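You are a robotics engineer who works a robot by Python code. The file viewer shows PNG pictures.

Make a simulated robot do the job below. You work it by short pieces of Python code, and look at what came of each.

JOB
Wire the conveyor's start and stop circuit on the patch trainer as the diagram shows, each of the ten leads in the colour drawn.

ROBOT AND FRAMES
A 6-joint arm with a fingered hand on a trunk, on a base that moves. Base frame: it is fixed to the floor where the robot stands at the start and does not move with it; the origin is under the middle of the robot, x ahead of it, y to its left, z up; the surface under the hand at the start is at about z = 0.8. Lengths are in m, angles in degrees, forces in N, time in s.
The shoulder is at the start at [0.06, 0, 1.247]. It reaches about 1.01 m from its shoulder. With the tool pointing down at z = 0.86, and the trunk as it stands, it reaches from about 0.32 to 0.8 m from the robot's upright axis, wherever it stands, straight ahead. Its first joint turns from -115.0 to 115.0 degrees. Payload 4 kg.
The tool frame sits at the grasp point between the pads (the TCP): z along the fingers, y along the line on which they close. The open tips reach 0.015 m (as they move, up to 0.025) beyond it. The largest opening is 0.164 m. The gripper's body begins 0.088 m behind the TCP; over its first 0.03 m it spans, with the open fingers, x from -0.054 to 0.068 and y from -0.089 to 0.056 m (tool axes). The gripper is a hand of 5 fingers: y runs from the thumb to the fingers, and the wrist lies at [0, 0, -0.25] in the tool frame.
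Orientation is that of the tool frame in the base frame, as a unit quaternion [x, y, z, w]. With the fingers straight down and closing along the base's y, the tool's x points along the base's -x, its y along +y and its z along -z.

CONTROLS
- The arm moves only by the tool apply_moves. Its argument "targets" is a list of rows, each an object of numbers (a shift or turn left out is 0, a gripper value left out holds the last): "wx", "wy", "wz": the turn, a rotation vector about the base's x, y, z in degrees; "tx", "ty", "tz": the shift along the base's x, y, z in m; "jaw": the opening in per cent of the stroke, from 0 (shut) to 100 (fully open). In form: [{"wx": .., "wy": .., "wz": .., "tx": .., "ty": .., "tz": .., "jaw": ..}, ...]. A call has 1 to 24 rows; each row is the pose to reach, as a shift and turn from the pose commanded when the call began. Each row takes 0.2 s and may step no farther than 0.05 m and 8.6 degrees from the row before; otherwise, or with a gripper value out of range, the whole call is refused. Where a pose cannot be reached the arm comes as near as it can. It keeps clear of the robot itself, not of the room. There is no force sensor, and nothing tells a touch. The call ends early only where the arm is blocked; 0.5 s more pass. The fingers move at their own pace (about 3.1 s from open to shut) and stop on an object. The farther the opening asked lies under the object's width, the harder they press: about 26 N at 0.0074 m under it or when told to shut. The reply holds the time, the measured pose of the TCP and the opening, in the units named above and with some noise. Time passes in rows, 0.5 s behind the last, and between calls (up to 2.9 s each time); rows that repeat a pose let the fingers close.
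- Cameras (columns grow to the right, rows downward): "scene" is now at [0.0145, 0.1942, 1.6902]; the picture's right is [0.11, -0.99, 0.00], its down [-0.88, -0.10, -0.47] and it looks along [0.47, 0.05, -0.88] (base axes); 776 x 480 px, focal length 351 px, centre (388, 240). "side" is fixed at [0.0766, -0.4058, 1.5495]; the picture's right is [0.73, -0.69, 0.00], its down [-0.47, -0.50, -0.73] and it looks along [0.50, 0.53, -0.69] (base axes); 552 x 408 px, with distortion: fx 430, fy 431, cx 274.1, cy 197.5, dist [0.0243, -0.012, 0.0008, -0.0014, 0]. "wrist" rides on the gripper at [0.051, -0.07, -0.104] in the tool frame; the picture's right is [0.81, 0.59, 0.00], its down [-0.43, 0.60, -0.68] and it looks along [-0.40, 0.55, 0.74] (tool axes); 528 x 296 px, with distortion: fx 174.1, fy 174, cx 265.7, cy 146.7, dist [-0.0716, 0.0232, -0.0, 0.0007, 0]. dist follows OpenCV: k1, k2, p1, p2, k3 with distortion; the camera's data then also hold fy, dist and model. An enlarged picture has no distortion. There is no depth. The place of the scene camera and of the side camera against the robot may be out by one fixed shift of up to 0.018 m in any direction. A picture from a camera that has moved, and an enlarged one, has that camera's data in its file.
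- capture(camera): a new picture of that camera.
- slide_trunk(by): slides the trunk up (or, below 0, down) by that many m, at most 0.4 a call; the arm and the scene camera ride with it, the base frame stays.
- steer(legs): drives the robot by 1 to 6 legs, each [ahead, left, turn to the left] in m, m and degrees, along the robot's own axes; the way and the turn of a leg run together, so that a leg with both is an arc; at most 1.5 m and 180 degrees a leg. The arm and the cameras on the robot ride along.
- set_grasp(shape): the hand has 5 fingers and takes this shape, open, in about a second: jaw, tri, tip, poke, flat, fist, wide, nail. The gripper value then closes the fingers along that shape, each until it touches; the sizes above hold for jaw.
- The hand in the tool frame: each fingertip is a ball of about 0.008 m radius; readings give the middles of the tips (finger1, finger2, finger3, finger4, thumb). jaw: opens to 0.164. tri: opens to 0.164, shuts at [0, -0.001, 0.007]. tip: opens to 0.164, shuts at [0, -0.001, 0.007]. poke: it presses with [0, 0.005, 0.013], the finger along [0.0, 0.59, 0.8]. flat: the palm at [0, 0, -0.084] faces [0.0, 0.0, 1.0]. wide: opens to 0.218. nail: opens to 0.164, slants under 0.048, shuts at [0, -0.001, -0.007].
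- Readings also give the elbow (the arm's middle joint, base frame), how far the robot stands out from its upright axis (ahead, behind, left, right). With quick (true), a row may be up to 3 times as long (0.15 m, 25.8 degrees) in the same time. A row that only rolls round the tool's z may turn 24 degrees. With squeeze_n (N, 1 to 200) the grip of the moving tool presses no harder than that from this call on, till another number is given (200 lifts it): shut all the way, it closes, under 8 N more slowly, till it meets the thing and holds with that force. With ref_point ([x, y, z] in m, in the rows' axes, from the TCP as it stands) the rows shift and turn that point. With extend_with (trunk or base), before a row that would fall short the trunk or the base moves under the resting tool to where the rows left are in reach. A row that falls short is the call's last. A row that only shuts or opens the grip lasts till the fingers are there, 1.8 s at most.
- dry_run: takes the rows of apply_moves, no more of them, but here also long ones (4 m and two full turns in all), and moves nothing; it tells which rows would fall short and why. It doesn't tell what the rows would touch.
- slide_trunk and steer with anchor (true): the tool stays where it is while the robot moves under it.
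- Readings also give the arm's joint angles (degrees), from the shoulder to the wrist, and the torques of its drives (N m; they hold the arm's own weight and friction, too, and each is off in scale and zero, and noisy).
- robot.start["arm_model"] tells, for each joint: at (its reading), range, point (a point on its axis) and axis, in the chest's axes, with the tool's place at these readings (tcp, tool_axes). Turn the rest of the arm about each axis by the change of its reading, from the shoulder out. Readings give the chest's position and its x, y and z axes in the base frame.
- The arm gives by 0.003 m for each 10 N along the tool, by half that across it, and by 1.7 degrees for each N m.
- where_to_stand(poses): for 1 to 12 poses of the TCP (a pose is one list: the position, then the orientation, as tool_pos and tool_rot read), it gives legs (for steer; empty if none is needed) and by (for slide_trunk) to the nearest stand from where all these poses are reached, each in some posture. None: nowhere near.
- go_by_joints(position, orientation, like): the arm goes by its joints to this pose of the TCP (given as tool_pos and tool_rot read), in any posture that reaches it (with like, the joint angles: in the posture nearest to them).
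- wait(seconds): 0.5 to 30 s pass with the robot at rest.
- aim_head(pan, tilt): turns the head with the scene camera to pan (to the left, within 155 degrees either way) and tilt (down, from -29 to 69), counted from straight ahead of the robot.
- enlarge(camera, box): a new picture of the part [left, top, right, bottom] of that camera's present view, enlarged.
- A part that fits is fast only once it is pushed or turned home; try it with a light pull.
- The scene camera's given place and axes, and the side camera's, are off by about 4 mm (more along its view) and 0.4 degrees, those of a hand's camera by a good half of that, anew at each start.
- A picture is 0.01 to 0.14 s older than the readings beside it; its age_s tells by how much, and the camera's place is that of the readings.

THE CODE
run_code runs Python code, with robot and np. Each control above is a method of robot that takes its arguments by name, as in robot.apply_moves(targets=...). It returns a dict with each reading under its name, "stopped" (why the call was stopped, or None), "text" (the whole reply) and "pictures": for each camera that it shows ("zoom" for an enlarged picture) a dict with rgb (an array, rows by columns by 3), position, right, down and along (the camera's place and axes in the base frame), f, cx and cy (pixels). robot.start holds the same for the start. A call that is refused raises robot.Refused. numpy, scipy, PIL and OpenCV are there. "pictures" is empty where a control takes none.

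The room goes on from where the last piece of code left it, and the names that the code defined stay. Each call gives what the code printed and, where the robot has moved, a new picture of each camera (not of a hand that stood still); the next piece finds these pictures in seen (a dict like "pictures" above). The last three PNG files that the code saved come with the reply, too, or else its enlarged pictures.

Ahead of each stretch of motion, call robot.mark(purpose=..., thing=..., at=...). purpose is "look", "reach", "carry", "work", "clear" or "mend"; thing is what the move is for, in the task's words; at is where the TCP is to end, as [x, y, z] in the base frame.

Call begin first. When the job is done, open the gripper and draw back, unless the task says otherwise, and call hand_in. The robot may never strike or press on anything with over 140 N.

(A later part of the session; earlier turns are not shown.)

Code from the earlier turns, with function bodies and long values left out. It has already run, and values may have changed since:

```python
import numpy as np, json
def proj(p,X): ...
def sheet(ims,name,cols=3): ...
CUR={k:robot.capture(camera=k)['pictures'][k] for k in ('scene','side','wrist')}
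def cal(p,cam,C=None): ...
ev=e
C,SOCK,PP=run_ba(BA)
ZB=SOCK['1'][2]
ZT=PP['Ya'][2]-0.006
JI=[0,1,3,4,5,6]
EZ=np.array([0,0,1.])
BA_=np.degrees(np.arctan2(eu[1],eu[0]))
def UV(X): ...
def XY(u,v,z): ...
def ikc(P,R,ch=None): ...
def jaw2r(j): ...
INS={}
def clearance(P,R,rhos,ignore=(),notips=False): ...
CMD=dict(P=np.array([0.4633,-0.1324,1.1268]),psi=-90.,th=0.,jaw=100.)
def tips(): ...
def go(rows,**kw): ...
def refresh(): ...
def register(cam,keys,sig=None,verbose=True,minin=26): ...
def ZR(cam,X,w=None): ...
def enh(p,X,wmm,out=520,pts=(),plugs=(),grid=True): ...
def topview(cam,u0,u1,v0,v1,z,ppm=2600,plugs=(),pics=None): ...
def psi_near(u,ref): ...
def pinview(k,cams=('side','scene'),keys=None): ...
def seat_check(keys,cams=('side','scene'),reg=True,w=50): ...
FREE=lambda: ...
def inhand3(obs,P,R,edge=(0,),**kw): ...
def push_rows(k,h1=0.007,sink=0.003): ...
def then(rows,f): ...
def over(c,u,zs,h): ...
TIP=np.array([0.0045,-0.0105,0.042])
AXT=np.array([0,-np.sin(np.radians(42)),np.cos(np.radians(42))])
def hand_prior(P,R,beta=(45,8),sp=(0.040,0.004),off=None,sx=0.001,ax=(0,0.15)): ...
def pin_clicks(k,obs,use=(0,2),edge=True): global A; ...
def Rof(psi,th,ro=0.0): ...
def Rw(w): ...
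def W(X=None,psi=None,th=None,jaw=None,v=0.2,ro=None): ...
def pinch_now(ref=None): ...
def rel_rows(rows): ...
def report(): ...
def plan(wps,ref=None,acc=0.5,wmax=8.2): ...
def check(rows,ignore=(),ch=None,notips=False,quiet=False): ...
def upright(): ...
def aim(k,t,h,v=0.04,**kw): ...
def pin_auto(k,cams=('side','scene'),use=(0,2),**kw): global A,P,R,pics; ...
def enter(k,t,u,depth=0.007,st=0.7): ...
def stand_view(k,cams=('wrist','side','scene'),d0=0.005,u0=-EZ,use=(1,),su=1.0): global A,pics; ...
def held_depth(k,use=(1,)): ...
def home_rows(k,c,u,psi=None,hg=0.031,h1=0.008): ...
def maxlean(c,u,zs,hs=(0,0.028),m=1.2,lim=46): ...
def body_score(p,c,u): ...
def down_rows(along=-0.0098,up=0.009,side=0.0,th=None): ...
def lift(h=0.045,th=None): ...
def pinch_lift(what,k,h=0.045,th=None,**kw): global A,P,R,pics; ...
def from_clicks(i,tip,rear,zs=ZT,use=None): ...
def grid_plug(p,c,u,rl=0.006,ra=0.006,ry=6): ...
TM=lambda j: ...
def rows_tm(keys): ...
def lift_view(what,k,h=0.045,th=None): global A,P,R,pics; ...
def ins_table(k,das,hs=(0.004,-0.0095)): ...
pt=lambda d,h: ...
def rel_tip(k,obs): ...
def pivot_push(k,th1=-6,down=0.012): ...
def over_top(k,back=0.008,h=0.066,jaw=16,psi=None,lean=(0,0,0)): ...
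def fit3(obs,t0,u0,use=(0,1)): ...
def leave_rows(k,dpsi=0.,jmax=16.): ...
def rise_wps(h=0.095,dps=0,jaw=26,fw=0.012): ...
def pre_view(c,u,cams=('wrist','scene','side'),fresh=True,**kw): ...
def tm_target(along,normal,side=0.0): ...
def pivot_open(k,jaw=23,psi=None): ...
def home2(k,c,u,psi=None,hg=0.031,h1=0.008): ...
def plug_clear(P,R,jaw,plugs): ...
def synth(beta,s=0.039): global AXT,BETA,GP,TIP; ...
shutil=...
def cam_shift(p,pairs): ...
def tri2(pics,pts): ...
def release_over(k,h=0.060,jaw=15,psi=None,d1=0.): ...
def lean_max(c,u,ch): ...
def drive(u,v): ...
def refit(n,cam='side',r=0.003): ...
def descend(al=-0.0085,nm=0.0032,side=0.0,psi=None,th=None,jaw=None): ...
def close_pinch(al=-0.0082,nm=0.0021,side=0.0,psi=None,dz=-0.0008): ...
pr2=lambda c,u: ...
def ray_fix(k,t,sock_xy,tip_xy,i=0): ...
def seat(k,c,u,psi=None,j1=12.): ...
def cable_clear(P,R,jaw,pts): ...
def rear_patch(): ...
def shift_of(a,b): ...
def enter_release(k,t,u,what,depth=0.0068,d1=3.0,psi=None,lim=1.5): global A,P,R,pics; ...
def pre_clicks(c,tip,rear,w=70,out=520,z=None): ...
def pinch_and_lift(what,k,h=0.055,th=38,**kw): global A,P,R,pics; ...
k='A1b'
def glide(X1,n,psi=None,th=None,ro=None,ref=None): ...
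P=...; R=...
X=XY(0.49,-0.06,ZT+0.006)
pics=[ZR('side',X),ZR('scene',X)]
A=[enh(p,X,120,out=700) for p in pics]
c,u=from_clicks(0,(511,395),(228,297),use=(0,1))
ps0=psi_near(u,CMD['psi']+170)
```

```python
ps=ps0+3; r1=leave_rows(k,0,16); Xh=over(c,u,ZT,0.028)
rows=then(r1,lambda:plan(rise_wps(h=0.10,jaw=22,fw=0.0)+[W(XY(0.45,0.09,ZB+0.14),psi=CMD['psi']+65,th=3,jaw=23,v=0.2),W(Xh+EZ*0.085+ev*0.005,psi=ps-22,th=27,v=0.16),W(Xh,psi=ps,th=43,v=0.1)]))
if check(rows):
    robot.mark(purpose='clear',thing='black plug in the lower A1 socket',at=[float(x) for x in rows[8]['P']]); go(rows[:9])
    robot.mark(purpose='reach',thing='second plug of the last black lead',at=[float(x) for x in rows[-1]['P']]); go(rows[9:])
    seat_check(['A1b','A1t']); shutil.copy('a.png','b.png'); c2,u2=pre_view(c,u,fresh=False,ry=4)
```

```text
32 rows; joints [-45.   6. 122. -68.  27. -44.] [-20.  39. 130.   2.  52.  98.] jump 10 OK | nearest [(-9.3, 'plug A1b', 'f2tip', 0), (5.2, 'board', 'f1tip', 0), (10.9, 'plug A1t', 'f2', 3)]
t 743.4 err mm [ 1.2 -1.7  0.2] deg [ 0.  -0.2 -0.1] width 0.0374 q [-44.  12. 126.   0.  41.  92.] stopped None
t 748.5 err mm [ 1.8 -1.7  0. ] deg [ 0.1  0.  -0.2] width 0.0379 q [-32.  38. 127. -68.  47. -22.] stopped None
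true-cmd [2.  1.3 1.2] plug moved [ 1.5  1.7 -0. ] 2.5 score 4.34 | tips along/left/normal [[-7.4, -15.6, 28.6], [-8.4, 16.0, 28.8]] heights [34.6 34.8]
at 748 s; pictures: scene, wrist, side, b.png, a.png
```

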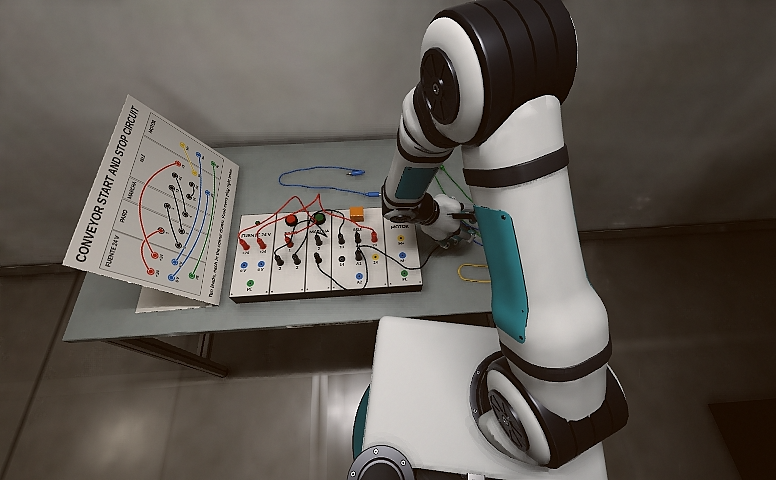

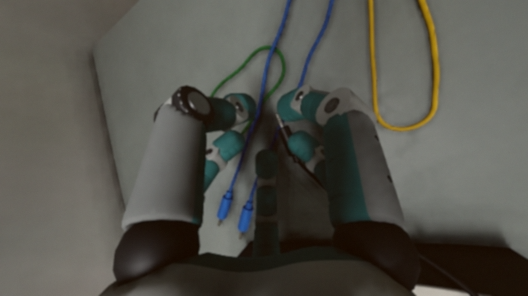

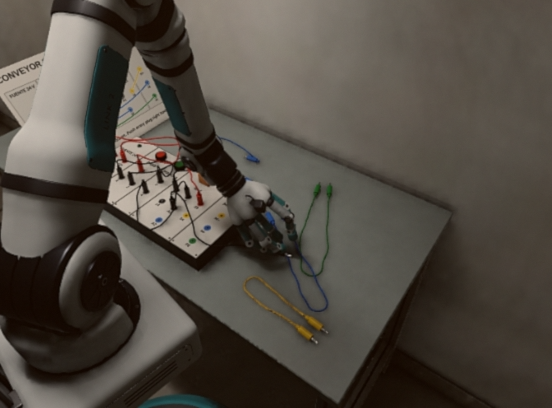

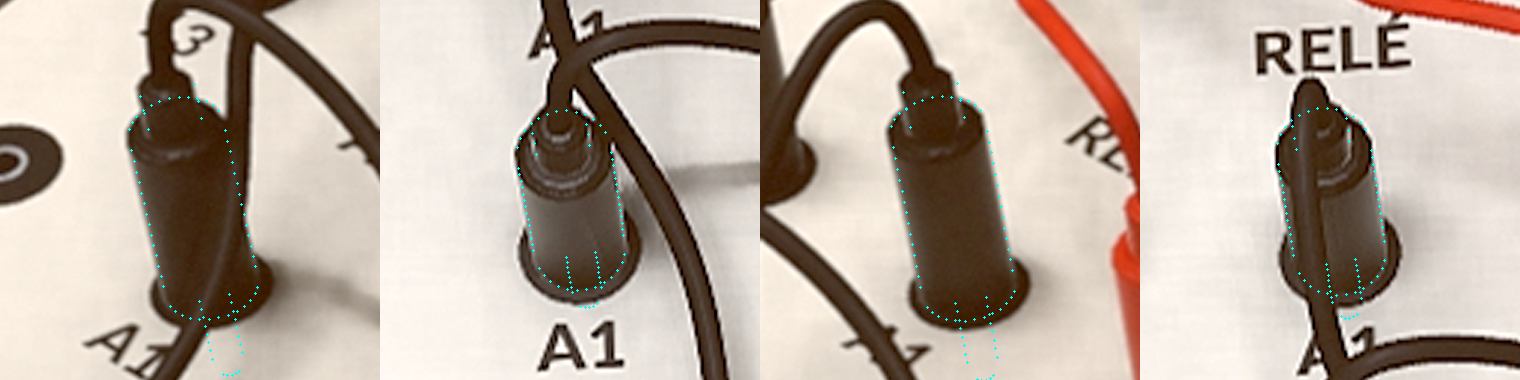

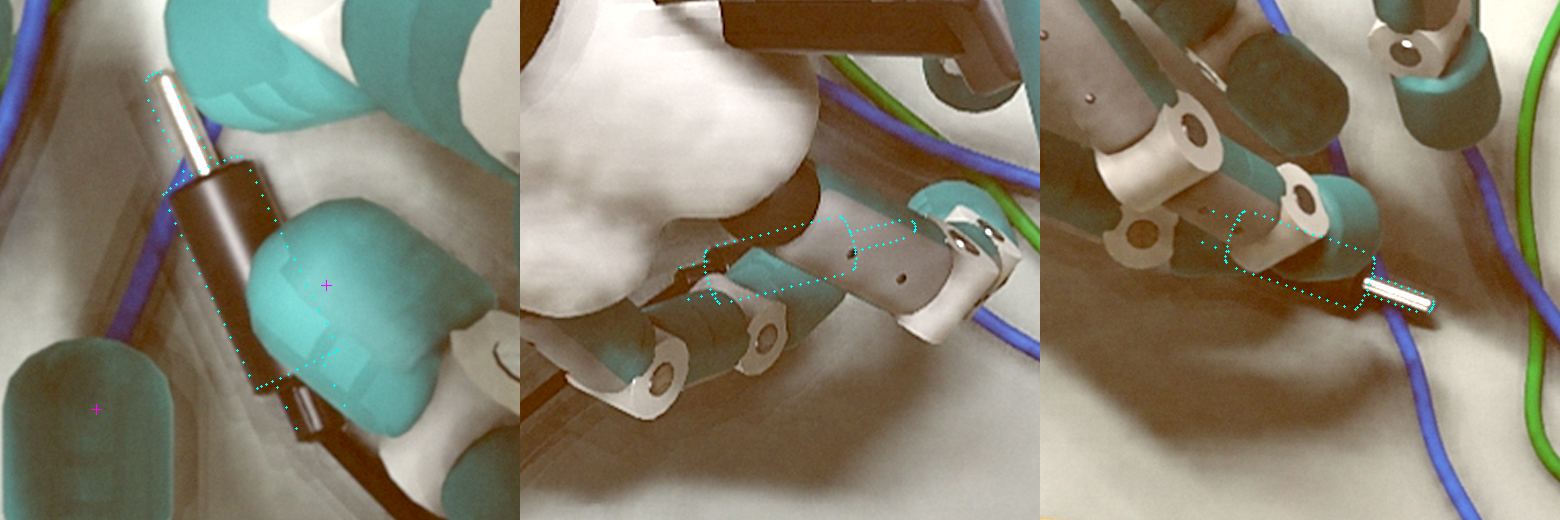

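```python
c2,u2=pre_view(c2,u2,ry=2)
from PIL import Image
Image.fromarray(robot.capture(camera='side')['pictures']['side']['rgb']).resize((1104,816)).save('s.png')
Image.fromarray(robot.capture(camera='scene')['pictures']['scene']['rgb']).resize((1552,960)).save('c.png')
```

```text
true-cmd [2.  1.3 1.2] plug moved [-0.  0. -0.] 0.0 score 4.33 | tips along/left/normal [[-7.4, -15.6, 28.6], [-8.4, 16.0, 28.8]] heights [34.6 34.8]
at 748 s; pictures: a.png, s.png, c.png
```

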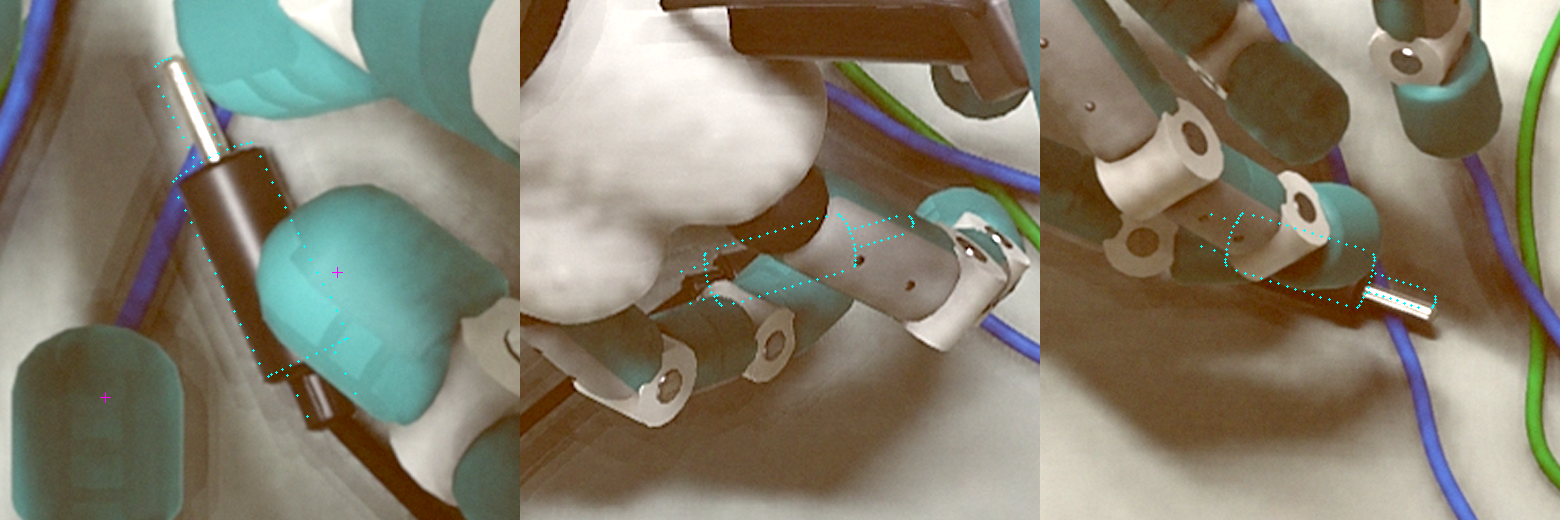

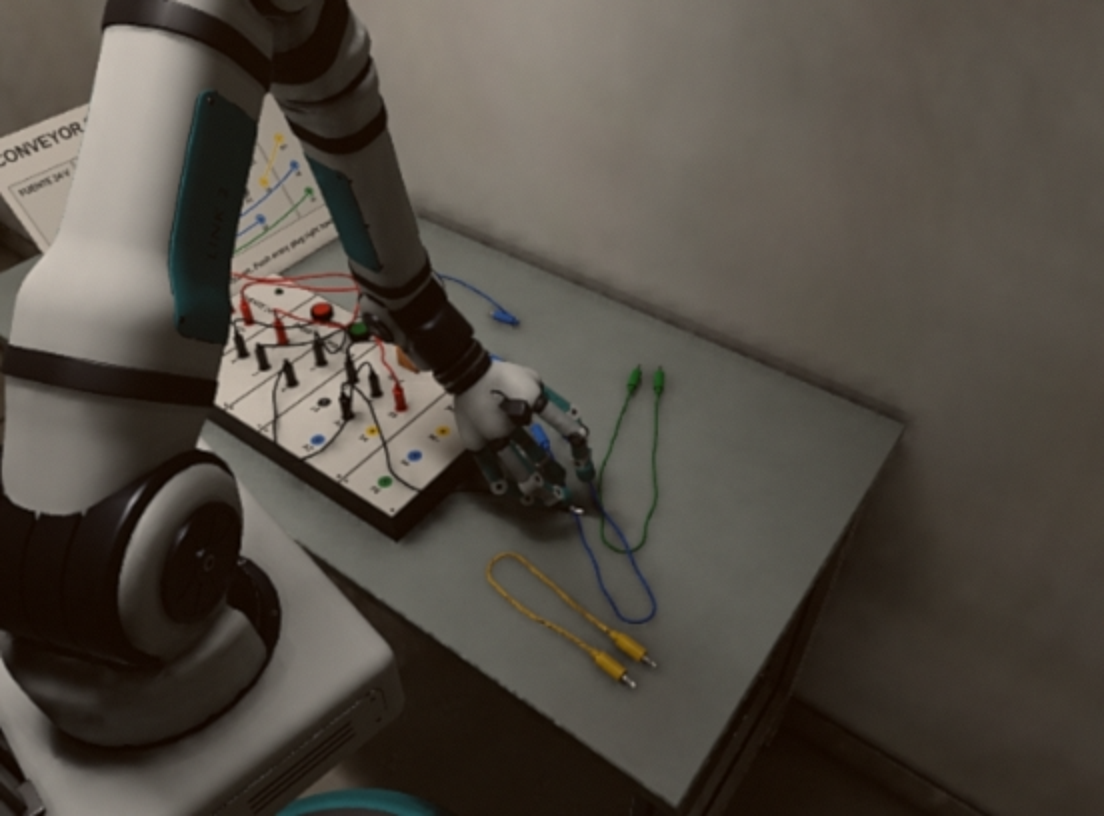

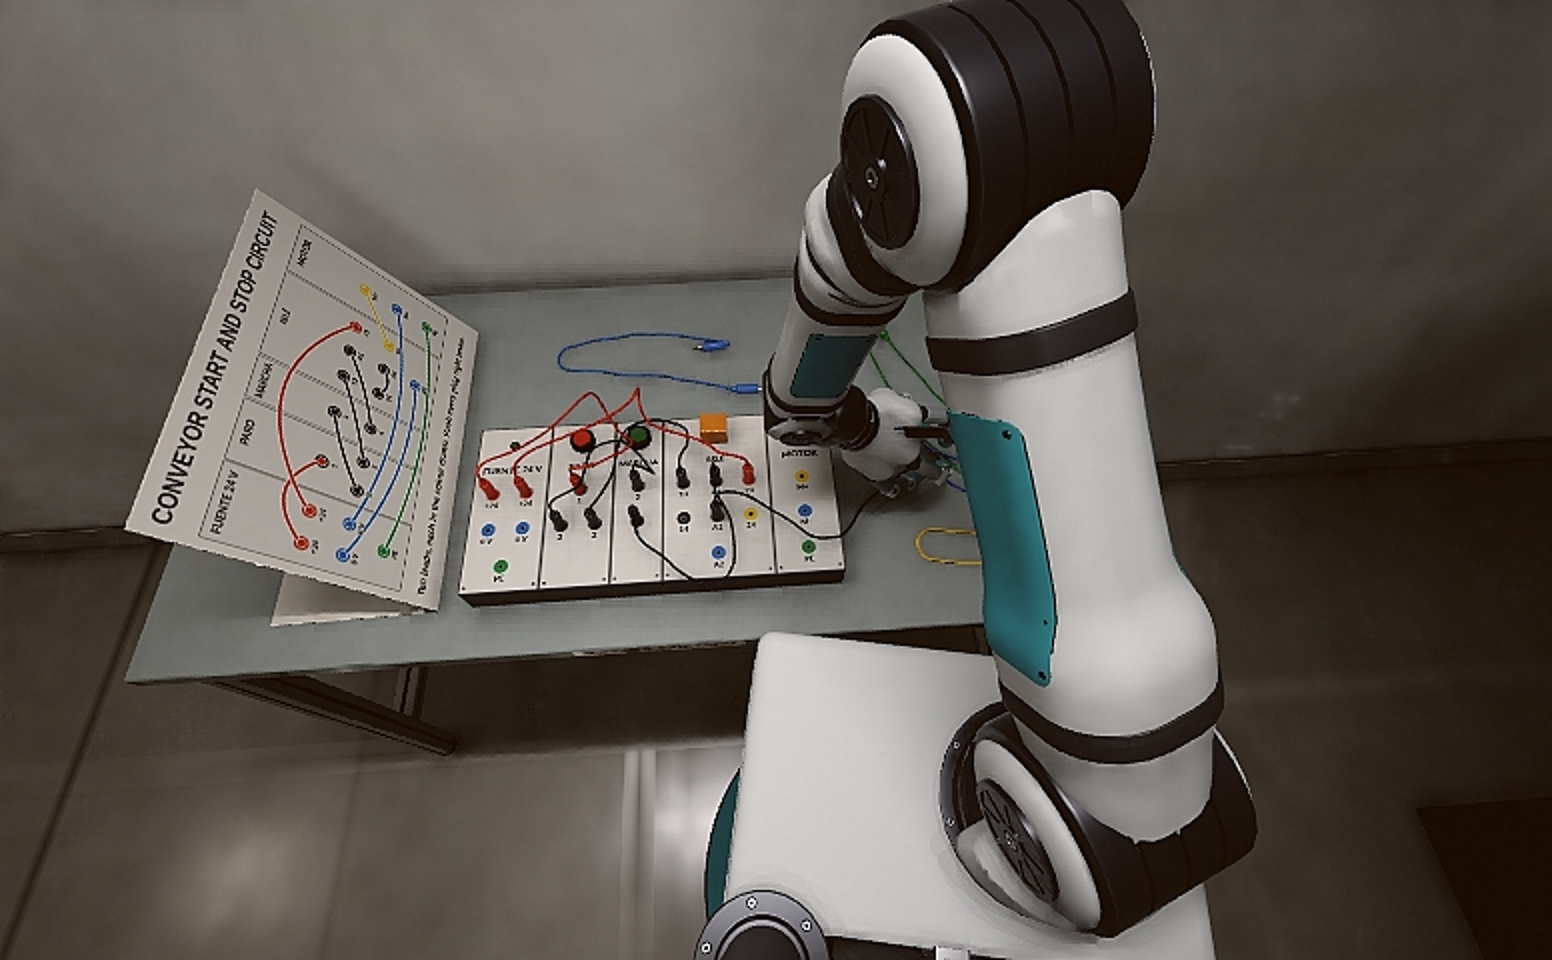

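```python
rows=descend(al=-0.0085,nm=0.003,side=-0.0003)
if check(rows):
    robot.mark(purpose='reach',thing='second black plug of the A1-14 lead',at=[float(x) for x in rows[-1]['P']])
    go(rows); c2,u2=pre_view(c2,u2,ry=2)
```

```text
4 rows; joints [-32.  39. 125. -71.  46. -20.] [-32.  42. 126. -69.  46. -17.] jump 2 OK | nearest [(-1.4, 'table', 'f2tip', 3), (17.5, 'board', 'f3', 3), (37.0, 'motor', 'palm', 3)]
t 749.7 err mm [ 1.6 -1.2  0.2] deg [ 0.1 -0.  -0.3] width 0.0379 q [-32.  42. 125. -70.  46. -18.] stopped None
true-cmd [3.4 1.7 1.6] plug moved [ 2.1  1.3 -0. ] -2.5 score 4.96 | tips along/left/normal [[-5.3, -17.1, 3.5], [-7.7, 15.6, 3.5]] heights [9.5 9.5]
at 750 s; pictures: scene, wrist, side, a.png
```

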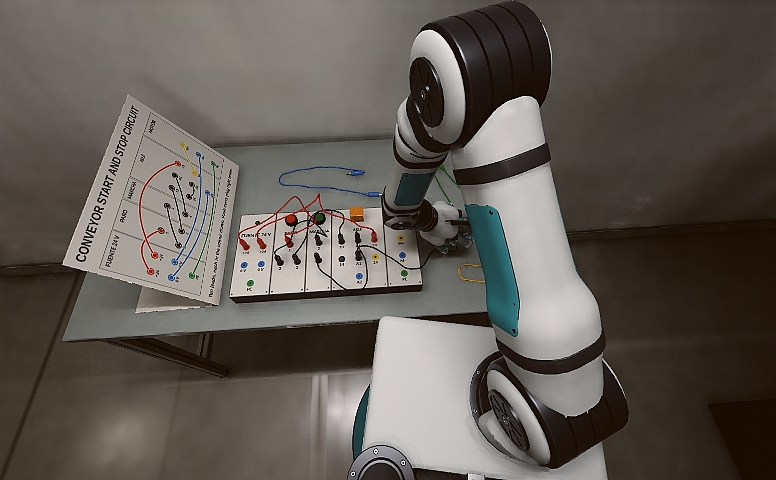

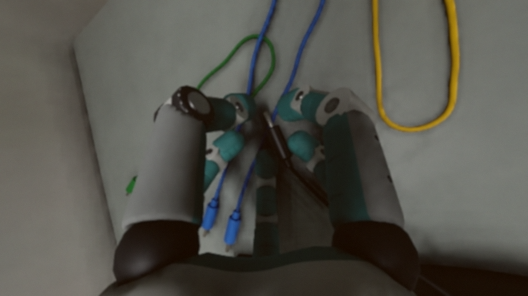

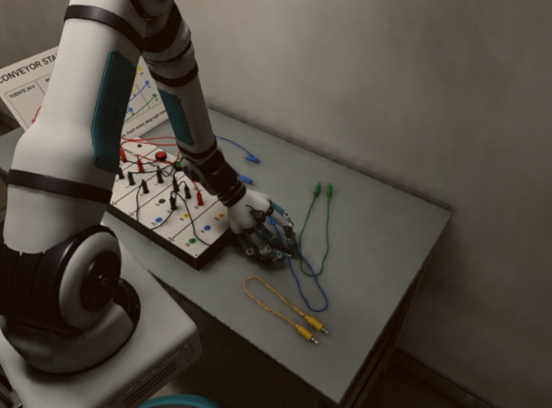

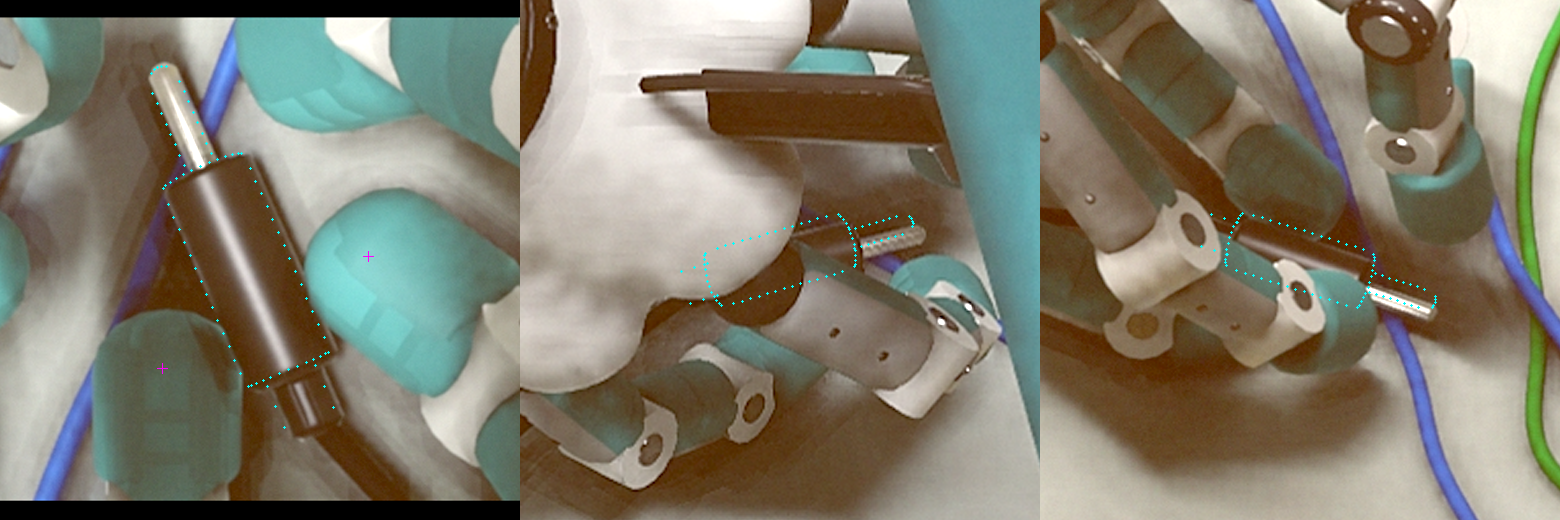

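```python
pinch_and_lift('black plug','14',side=-0.0004)
```

```text
6 rows; joints [-33.  43. 124. -70.  46. -17.] [-32.  44. 125. -70.  46. -16.] jump 1 OK | nearest [(-3.6, 'table', 'f2tip', 4), (3.5, 'board', 'f3', 4), (30.1, 'motor', 'palm', 4)]
t 751.4 err mm [ 2.2 -1.8  0.9] deg [0.3 0.1 0.3] width 0.0238 q [-33.  43. 124. -70.  46. -17.] stopped None
tips mm [[9.2, -3.6, 1.2], [10.9, 8.5, 2.9], [-11.7, 9.4, 2.3], [-7.4, -3.3, 1.3], [0.2, -13.6, 2.8]]
tips mm [[9.2, -3.6, 1.2], [10.9, 8.5, 2.9], [-11.7, 9.4, 2.3], [-7.4, -3.3, 1.3], [0.2, -13.6, 2.8]]
t 752.7 err mm [ 2.3 -1.7  0.2] deg [ 0.3  0.2 -0.2] width 0.0227 q [-30.  32. 128. -62.  43. -29.] stopped None
tips mm [[9.2, -3.6, 1.2], [10.9, 8.5, 2.9], [-12.2, 8.8, 3.6], [-7.4, -3.3, 1.3], [0.1, -12.3, 3.3]]
at 753 s; pictures: scene, wrist, side, a.png
```

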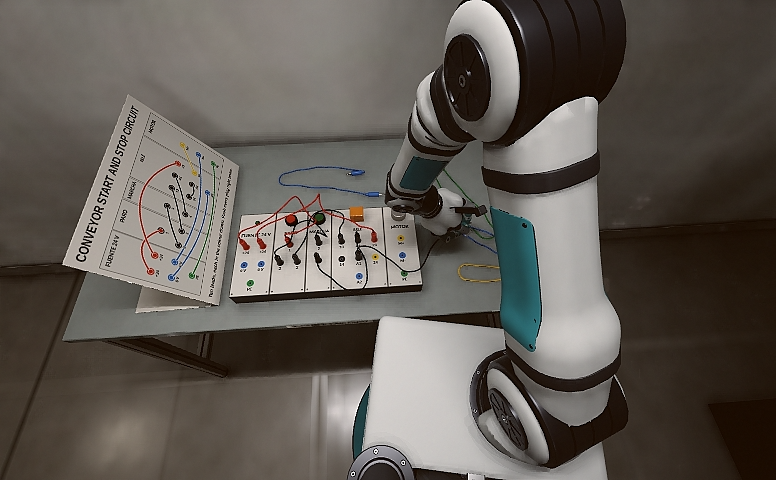

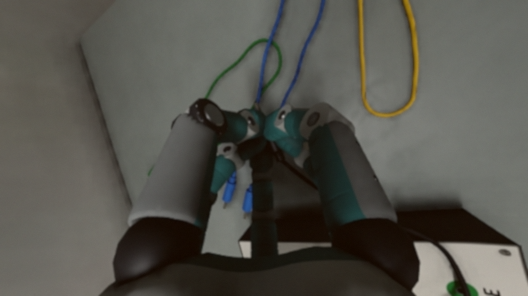

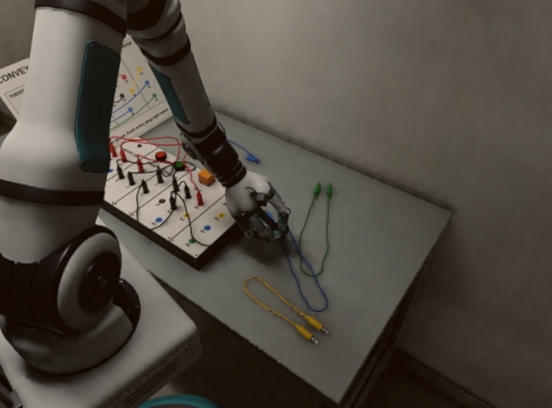

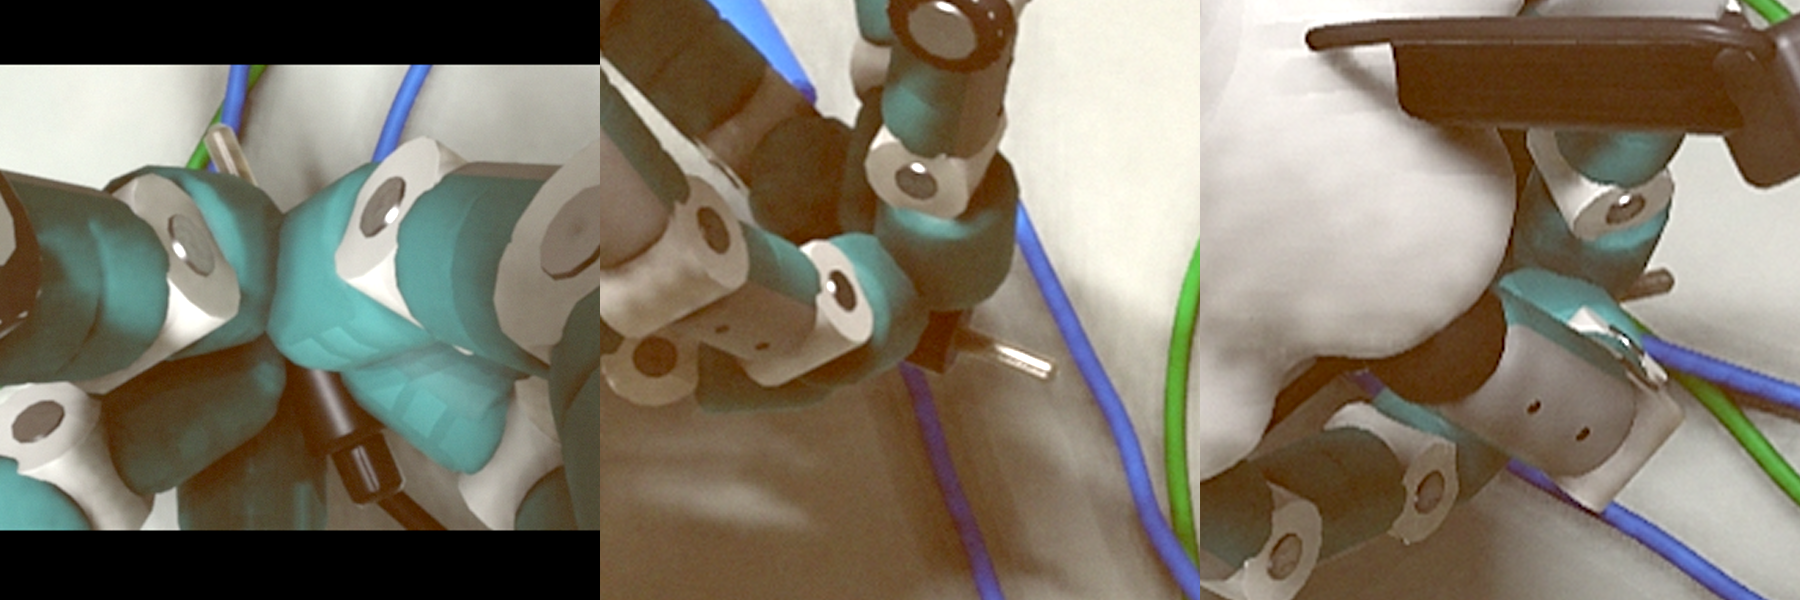

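```python
t,u=inhand3([(0,(214,126),0),(0,(373,492),0.053)],P,R,edge=(),beta=(49,3),sp=(0.040,0.002),ax=(0,0.1))
t,u=inhand3([(0,(214,126),0),(0,(373,492),0.053),(1,(456,370),0),(2,(473,279),0)],P,R,edge=(),beta=(49,3),sp=(0.040,0.002),ax=(0,0.1))
RE=TIP-AXT*0.053
ins_table('14',(-40,-30,-20,-10,0,10),hs=(0.004,-0.007))
print(CMD, UV(t), upright())
```

```text
tip [  0.8 -17.6  30.8] axis [ 0.048 -0.738  0.673] beta 47.6 pinch from tip 37.9 off axis 2.7 thumb behind tip 22.4 [-0.   -0.    0.01 -0.02  0.1  -0.11  0.1  -0.21 -0.09]
tip [  2.5 -17.   32. ] axis [ 0.081 -0.722  0.688] beta 46.4 pinch from tip 38.5 off axis 3.1 thumb behind tip 23.3 [ 1.77 -1.09 -0.18 -0.51  0.32 -0.53 -1.25 -1.23  0.02 -0.09  0.16 -0.15 -0.17]
-40 [(-7.5, 'plug 4', 'f1'), (3.9, 'board', 'f5'), (18.7, 'plug 2R', 'f1')] 0.2 [[115, -55, 57, 146], [120, -46, 45, 133], [122, -27, 35, 109], [121, 0, 33, 76]]
-30 [(1.0, 'plug 4', 'f1'), (3.9, 'board', 'f5'), (17.7, 'plug A1b', 'f3tip')] 2.3 [[121, -64, 53, 148], [124, -53, 40, 131], [124, -30, 32, 102], [121, 0, 33, 67]]
-20 [(3.9, 'board', 'f5'), (9.3, 'plug 4', 'f1'), (16.0, 'plug A1b', 'f3tip')] 5.2 [[127, -75, 49, 151], [128, -61, 35, 129], [125, -32, 29, 94], [120, 0, 34, 57]]
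-10 [(3.9, 'board', 'f5'), (14.7, 'plug A1b', 'f3tip'), (17.6, 'plug 4', 'f1')] 6.4 [[133, -88, 45, 155], [132, -71, 30, 130], [127, -33, 25, 85], [120, 0, 34, 47]]
0 [(3.9, 'board', 'f5'), (13.8, 'plug A1b', 'f3tip'), (24.5, 'plug 4', 'f2')] 1.8 [[138, -103, 43, 160], [135, -84, 26, 131], [129, -33, 22, 75], [119, 0, 34, 37]]
10 [(3.9, 'board', 'f5'), (12.4, 'plug A1b', 'f4'), (26.9, 'plug 4', 'f2')] -1.5 [[143, -120, 43, 165], [138, -99, 22, 135], [130, -32, 18, 63], [119, 0, 34, 27]]
{'P': array([0.4922, 0.0359, 0.8681]), 'psi': np.float64(-65.20656729792665), 'th': np.float64(38.0), 'jaw': 5.0, 'ro': np.float64(0.0)} [ 0.5002 -0.0859  0.8546] {'th': np.float64(-46.37858269823259), 'ro': 4.644626887587452}
at 753 s; pictures: none, as the robot has not moved
```

```python
k='14'; S_=SOCK[k]; o=upright(); ps=BA_+180-15-360
wps=[W(XY(0.495,-0.04,ZB+0.075),psi=-88,th=12,v=0.15),
     W(XY(0.50,0.07,ZB+0.14),psi=-130,th=-20,v=0.18),
     W(XY(0.545,0.20,ZB+0.16),psi=-170,th=-36,ro=o['ro']*0.6,v=0.18),
     W(XY(0.535,0.245,ZB+0.115),psi=ps,th=o['th'],ro=o['ro'],v=0.12),
     W(XY(0.445,0.240,ZB+0.075),v=0.1),
     W(S_+EZ*0.04,v=0.08),W(S_+EZ*0.013,v=0.05)]
rows=plan(wps,ref=TIP); check(rows)
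for w in rows[::2]:
    Rr=Rw(w); re=w['P']+Rr@RE; q=ikc(w['P'],Rr); print(np.round(UV(w['P']+Rr@TIP)-[0,0,ZB],3),round(w['psi']),round(w['th']),'span',round(np.linalg.norm(re-SOCK['A1b']-EZ*0.037),3),None if q is None else np.round(q[JI]).astype(int))
```

```text
30 rows; joints [-75.  -0. 122. -80.  17. -62.] [-16.  32. 136.  21.  48. 150.] jump 35 OK | nearest [(20.2, 'plug 4', 'f1', 29), (21.7, 'plug A1b', 'f3tip', 29), (23.9, 'board', 'f5', 29)]
[ 0.496 -0.078  0.023] -69 33 span 0.231 [-29  30 127 -53  43 -36]
[ 0.495 -0.058  0.054] -80 21 span 0.221 [-24  22 124 -31  43 -52]
[ 0.495 -0.033  0.081] -91 9 span 0.217 [-19  17 123 -13  44 -60]
[ 0.496 -0.004  0.104] -103 -1 span 0.216 [-17  12 124   2  43 -62]
[0.497 0.03  0.124] -116 -11 span 0.215 [-16   7 128  14  38 -59]
[0.5   0.068 0.139] -129 -20 span 0.211 [-19   2 133  21  30 -49]
[0.514 0.114 0.15 ] -144 -26 span 0.208 [-28   0 136   9  19 -16]
[0.536 0.164 0.158] -159 -31 span 0.214 [-40   3 132 -37  19  51]
[0.544 0.212 0.156] -174 -38 span 0.213 [-53  10 127 -63  32  97]
[0.538 0.243 0.122] -184 -46 span 0.183 [-62  21 122 -72  45 121]
[0.508 0.244 0.099] -185 -46 span 0.149 [-66  23 125 -74  47 129]
[0.471 0.242 0.088] -185 -46 span 0.122 [-70  22 128 -73  48 134]
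[0.44  0.239 0.069] -185 -46 span 0.096 [-74  24 131 -74  48 139]
[0.427 0.236 0.041] -185 -46 span 0.07 [-75  27 132 -77  48 146]
[0.427 0.236 0.021] -185 -46 span 0.055 [-75  31 131 -79  47 149]
at 753 s; pictures: none, as the robot has not moved
```

```python
robot.mark(purpose='carry',thing='black plug to socket 14',at=[float(x) for x in rows[-1]['P']])
go(rows[:20]); rest=rows[20:]
refresh()
X=XY(0.48,0.2,ZB+0.06)
def wide(X,cams=('side','scene'),span=0.36,out=900):
    ims=[]
    for cam in cams:
        p=CUR[cam]; q=proj(cal(p,cam),X)[0]; r=span/2*p['f']/((X-p['position'])@p['along']); H,Wd=p['rgb'].shape[:2]
        box=[float(max(0,q[0]-r)),float(max(0,q[1]-r)),float(min(Wd,q[0]+r)),float(min(H,q[1]+r))]
        im=robot.enlarge(camera=cam,box=box)['pictures']['zoom']['rgb']; im=(255*(im/255.)**0.7).astype(np.uint8)
        ims.append(np.array(Image.fromarray(im).resize((out,int(out*im.shape[0]/im.shape[1])),Image.LANCZOS)))
    h=max(i.shape[0] for i in ims); Image.fromarray(np.hstack([np.pad(i,((0,h-i.shape[0]),(0,0),(0,0))) for i in ims])).save('w.png')
wide(X)
```

```text
t 757.9 err mm [ 2.7 -1.4 -1. ] deg [-0.2 -0.3  0. ] width 0.0158 q [-64.  23. 123. -73.  46. 125.] stopped None
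at 758 s; pictures: scene, wrist, side, w.png
```

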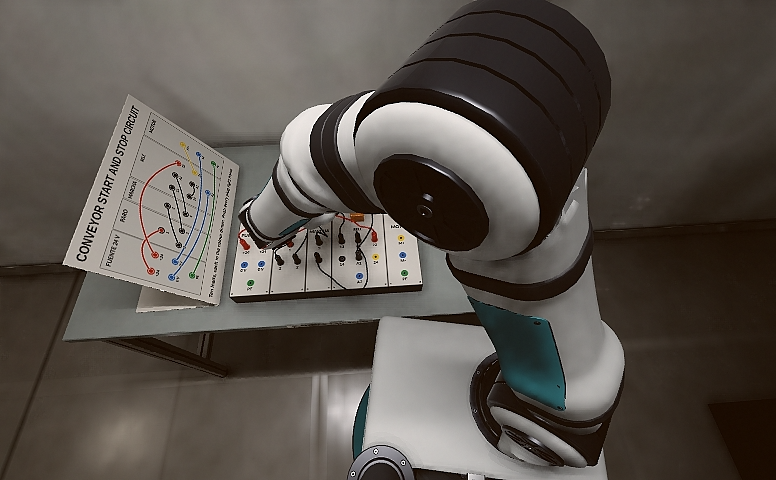

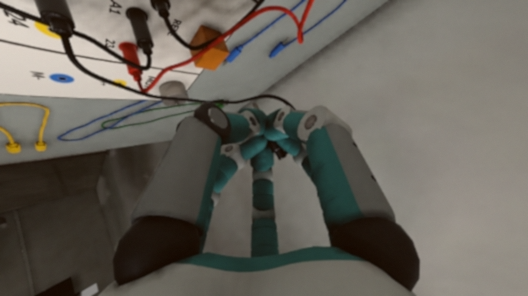

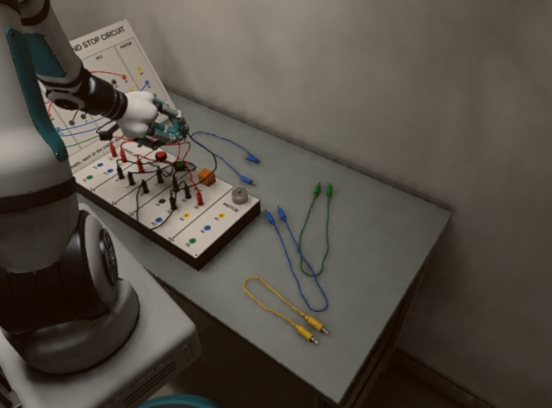

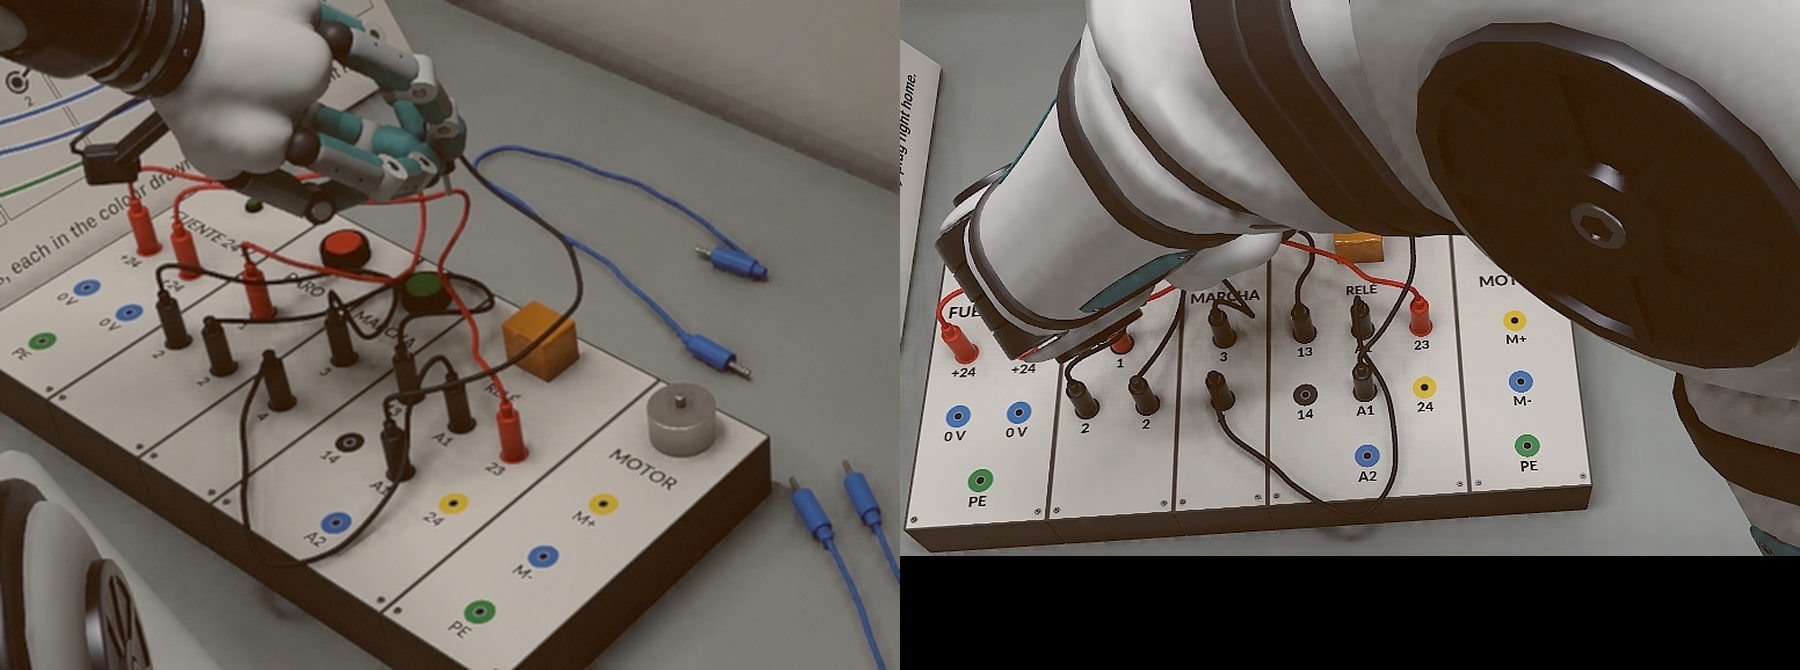

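```python
go(rest); tips()
A,pics,P,R,t,u=pinview(k,keys=FREE(),cams=('side',))
wide(XY(0.46,0.2,ZB+0.04),span=0.3)
```

```text
t 761.4 err mm [ 0.9 -1.3 -2.3] deg [-0.1 -0.1 -0.1] width 0.0109 q [-75.  32. 131. -80.  47. 150.] stopped None
tips mm [[7.5, -3.1, 3.0], [9.7, 7.9, 7.0], [-11.4, 8.3, 6.3], [-6.2, -2.5, 2.7], [-0.2, -11.5, 5.7]]
wrist A2(4.4,-6.2|8.3,48)
 -> [-0.2  -2.43 -0.49 -0.2   0.05 -0.08] rms 0.07
true-cmd [ 1.7 -1.7 -1.3] tip-socket [ 1.76 -1.79 11.76] axis [ 0.0026 -0.0027 -1.    ]
at 761 s; pictures: scene, wrist, side, a.png, w.png
```

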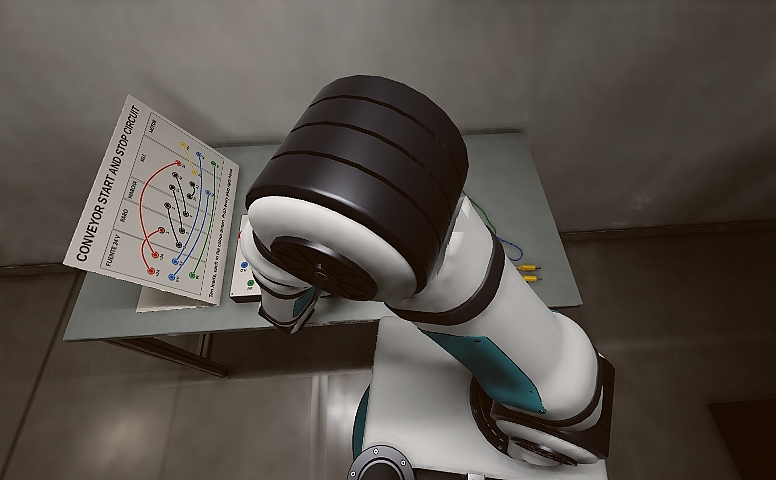

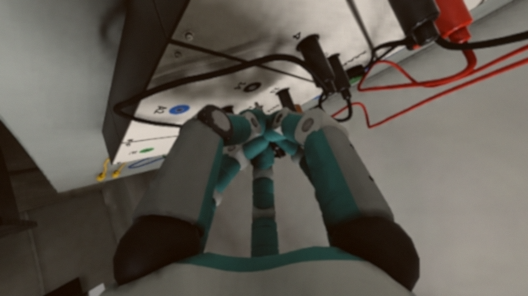

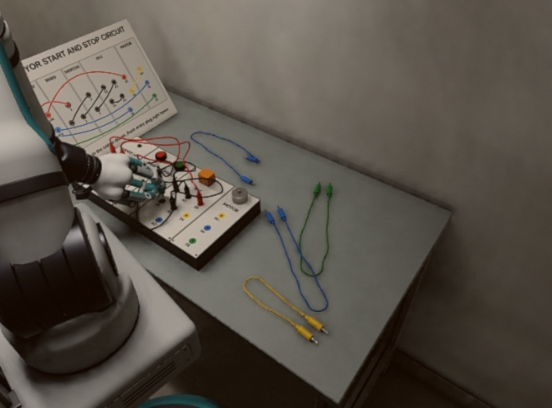

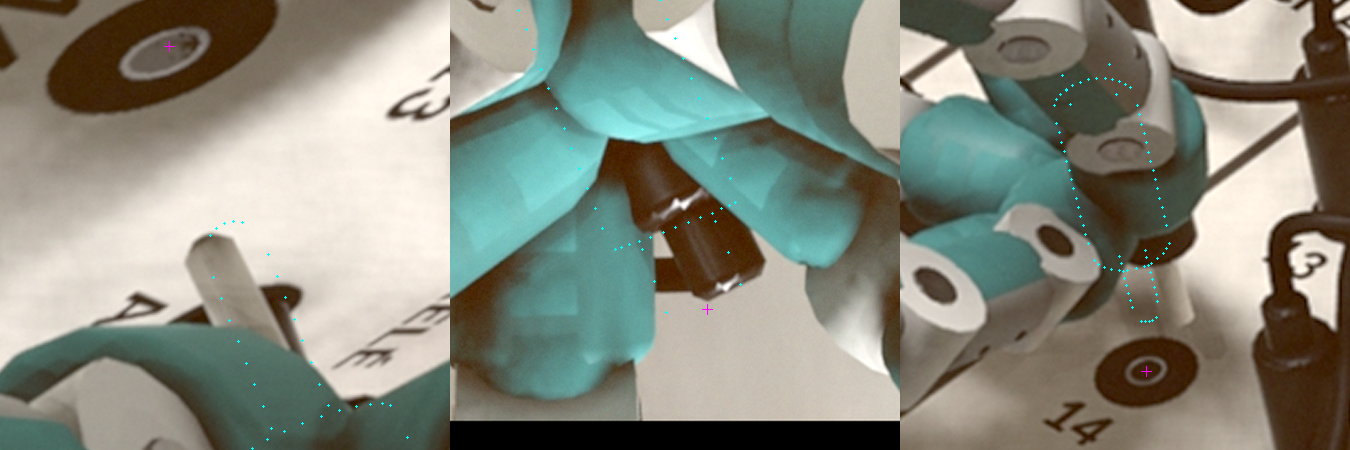

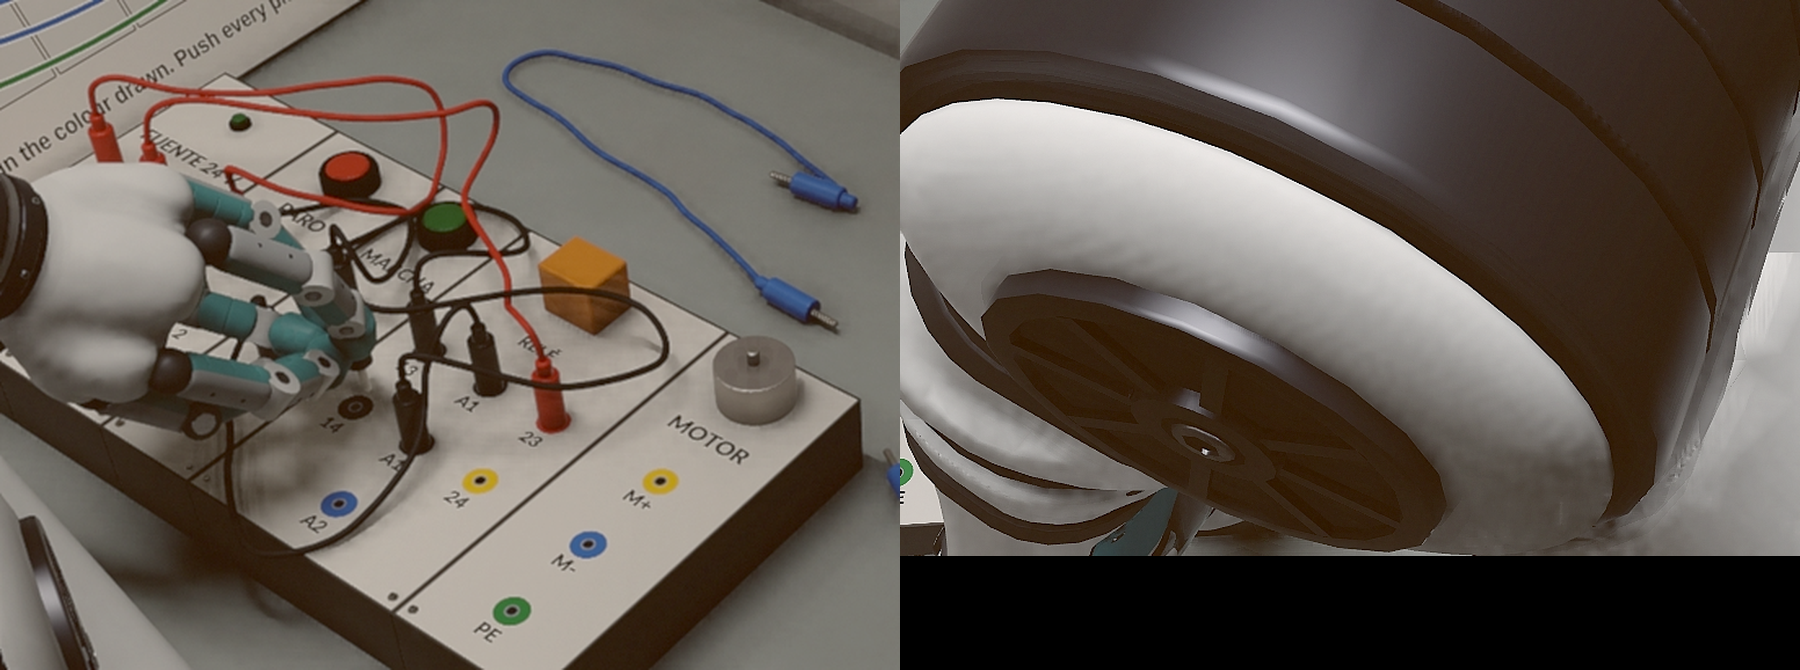

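```python
t,u=pin_clicks(k,[(0,(204,238),0),(1,(283,280),0.053),(2,(283,326),0)],use=(0,1,2))
print(upright(),CMD)
```

```text
tip [ -0.8 -15.5  36. ] axis [-0.002 -0.749  0.662] beta 48.5 pinch from tip 37.1 off axis 6.4 thumb behind tip 23.1 [-0.01  0.03 -0.03 -0.05 -0.01 -0.04 -0.04 -0.01 -0.   -0.14  0.04]
tip-socket [ 5.42 -5.48 10.35] [-0.042 -0.082 -0.996]
tip [ -0.4 -15.6  35.6] axis [ 0.003 -0.752  0.659] beta 48.8 pinch from tip 36.9 off axis 6.2 thumb behind tip 22.8 ([22, 23, 48], 0.174)
tip-socket [ 5.07 -5.09 10.58] axis [-0.045 -0.077 -0.996]
{'th': np.float64(-48.7569992909284), 'ro': 0.15148693930657103} {'P': array([0.3664, 0.3105, 0.8899]), 'psi': np.float64(-184.63990356411355), 'th': np.float64(-46.37858269823259), 'jaw': 5.0, 'ro': np.float64(4.644626887587452)}
at 761 s; pictures: a.png
```

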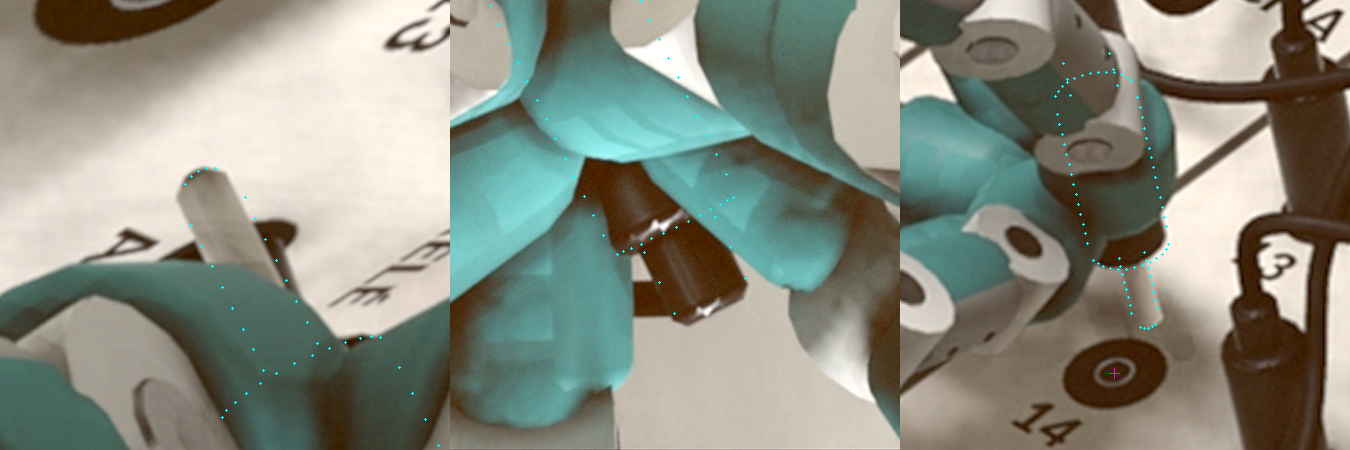

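```python
o=upright(); rows=aim(k,t,0.004,th=max(o['th'],-48.0),ro=o['ro'],v=0.03)
if check(rows):
    go(rows); tips(); t,u=pin_auto(k,cams=('side',),use=(0,1,2))
```

```text
2 rows; joints [-76.  32. 132. -86.  47. 156.] [-76.  33. 133. -83.  47. 161.] jump 5 OK | nearest [(15.3, 'board', 'f5', 1), (20.8, 'plug 4', 'f1', 0), (22.1, 'plug A1b', 'f3tip', 0)]
t 762.1 err mm [ 0.3 -2.2 -0.1] deg [-0.2 -0.  -0.2] width 0.0109 q [-76.  33. 133. -86.  48. 160.] stopped None
tips mm [[7.5, -3.1, 3.0], [9.7, 7.9, 7.0], [-11.4, 8.3, 6.3], [-6.2, -2.5, 2.7], [-0.2, -11.5, 5.7]]
wrist 14(3.8,-3.2|8.3,45) PER(2.1,-4.7|8.0,33)
 -> [ 0.47 -1.57 -1.21 -0.1  -0.04  0.2 ] rms 0.18
true-cmd [ 0.6 -0.2  0.7] tip-socket [-1.12  1.28  5.99] axis [-0.0116 -0.0053 -0.9999]
tip [ -0.8 -15.9  35.8] axis [ 0.006 -0.761  0.648] beta 49.6 pinch from tip 37.2 off axis 6.7 thumb behind tip 22.9 ([24, 26, 44], 0.126)
tip-socket [-1.15  0.91  5.6 ] axis [-0.026 -0.001 -1.   ]
at 762 s; pictures: scene, wrist, side, a.png
```

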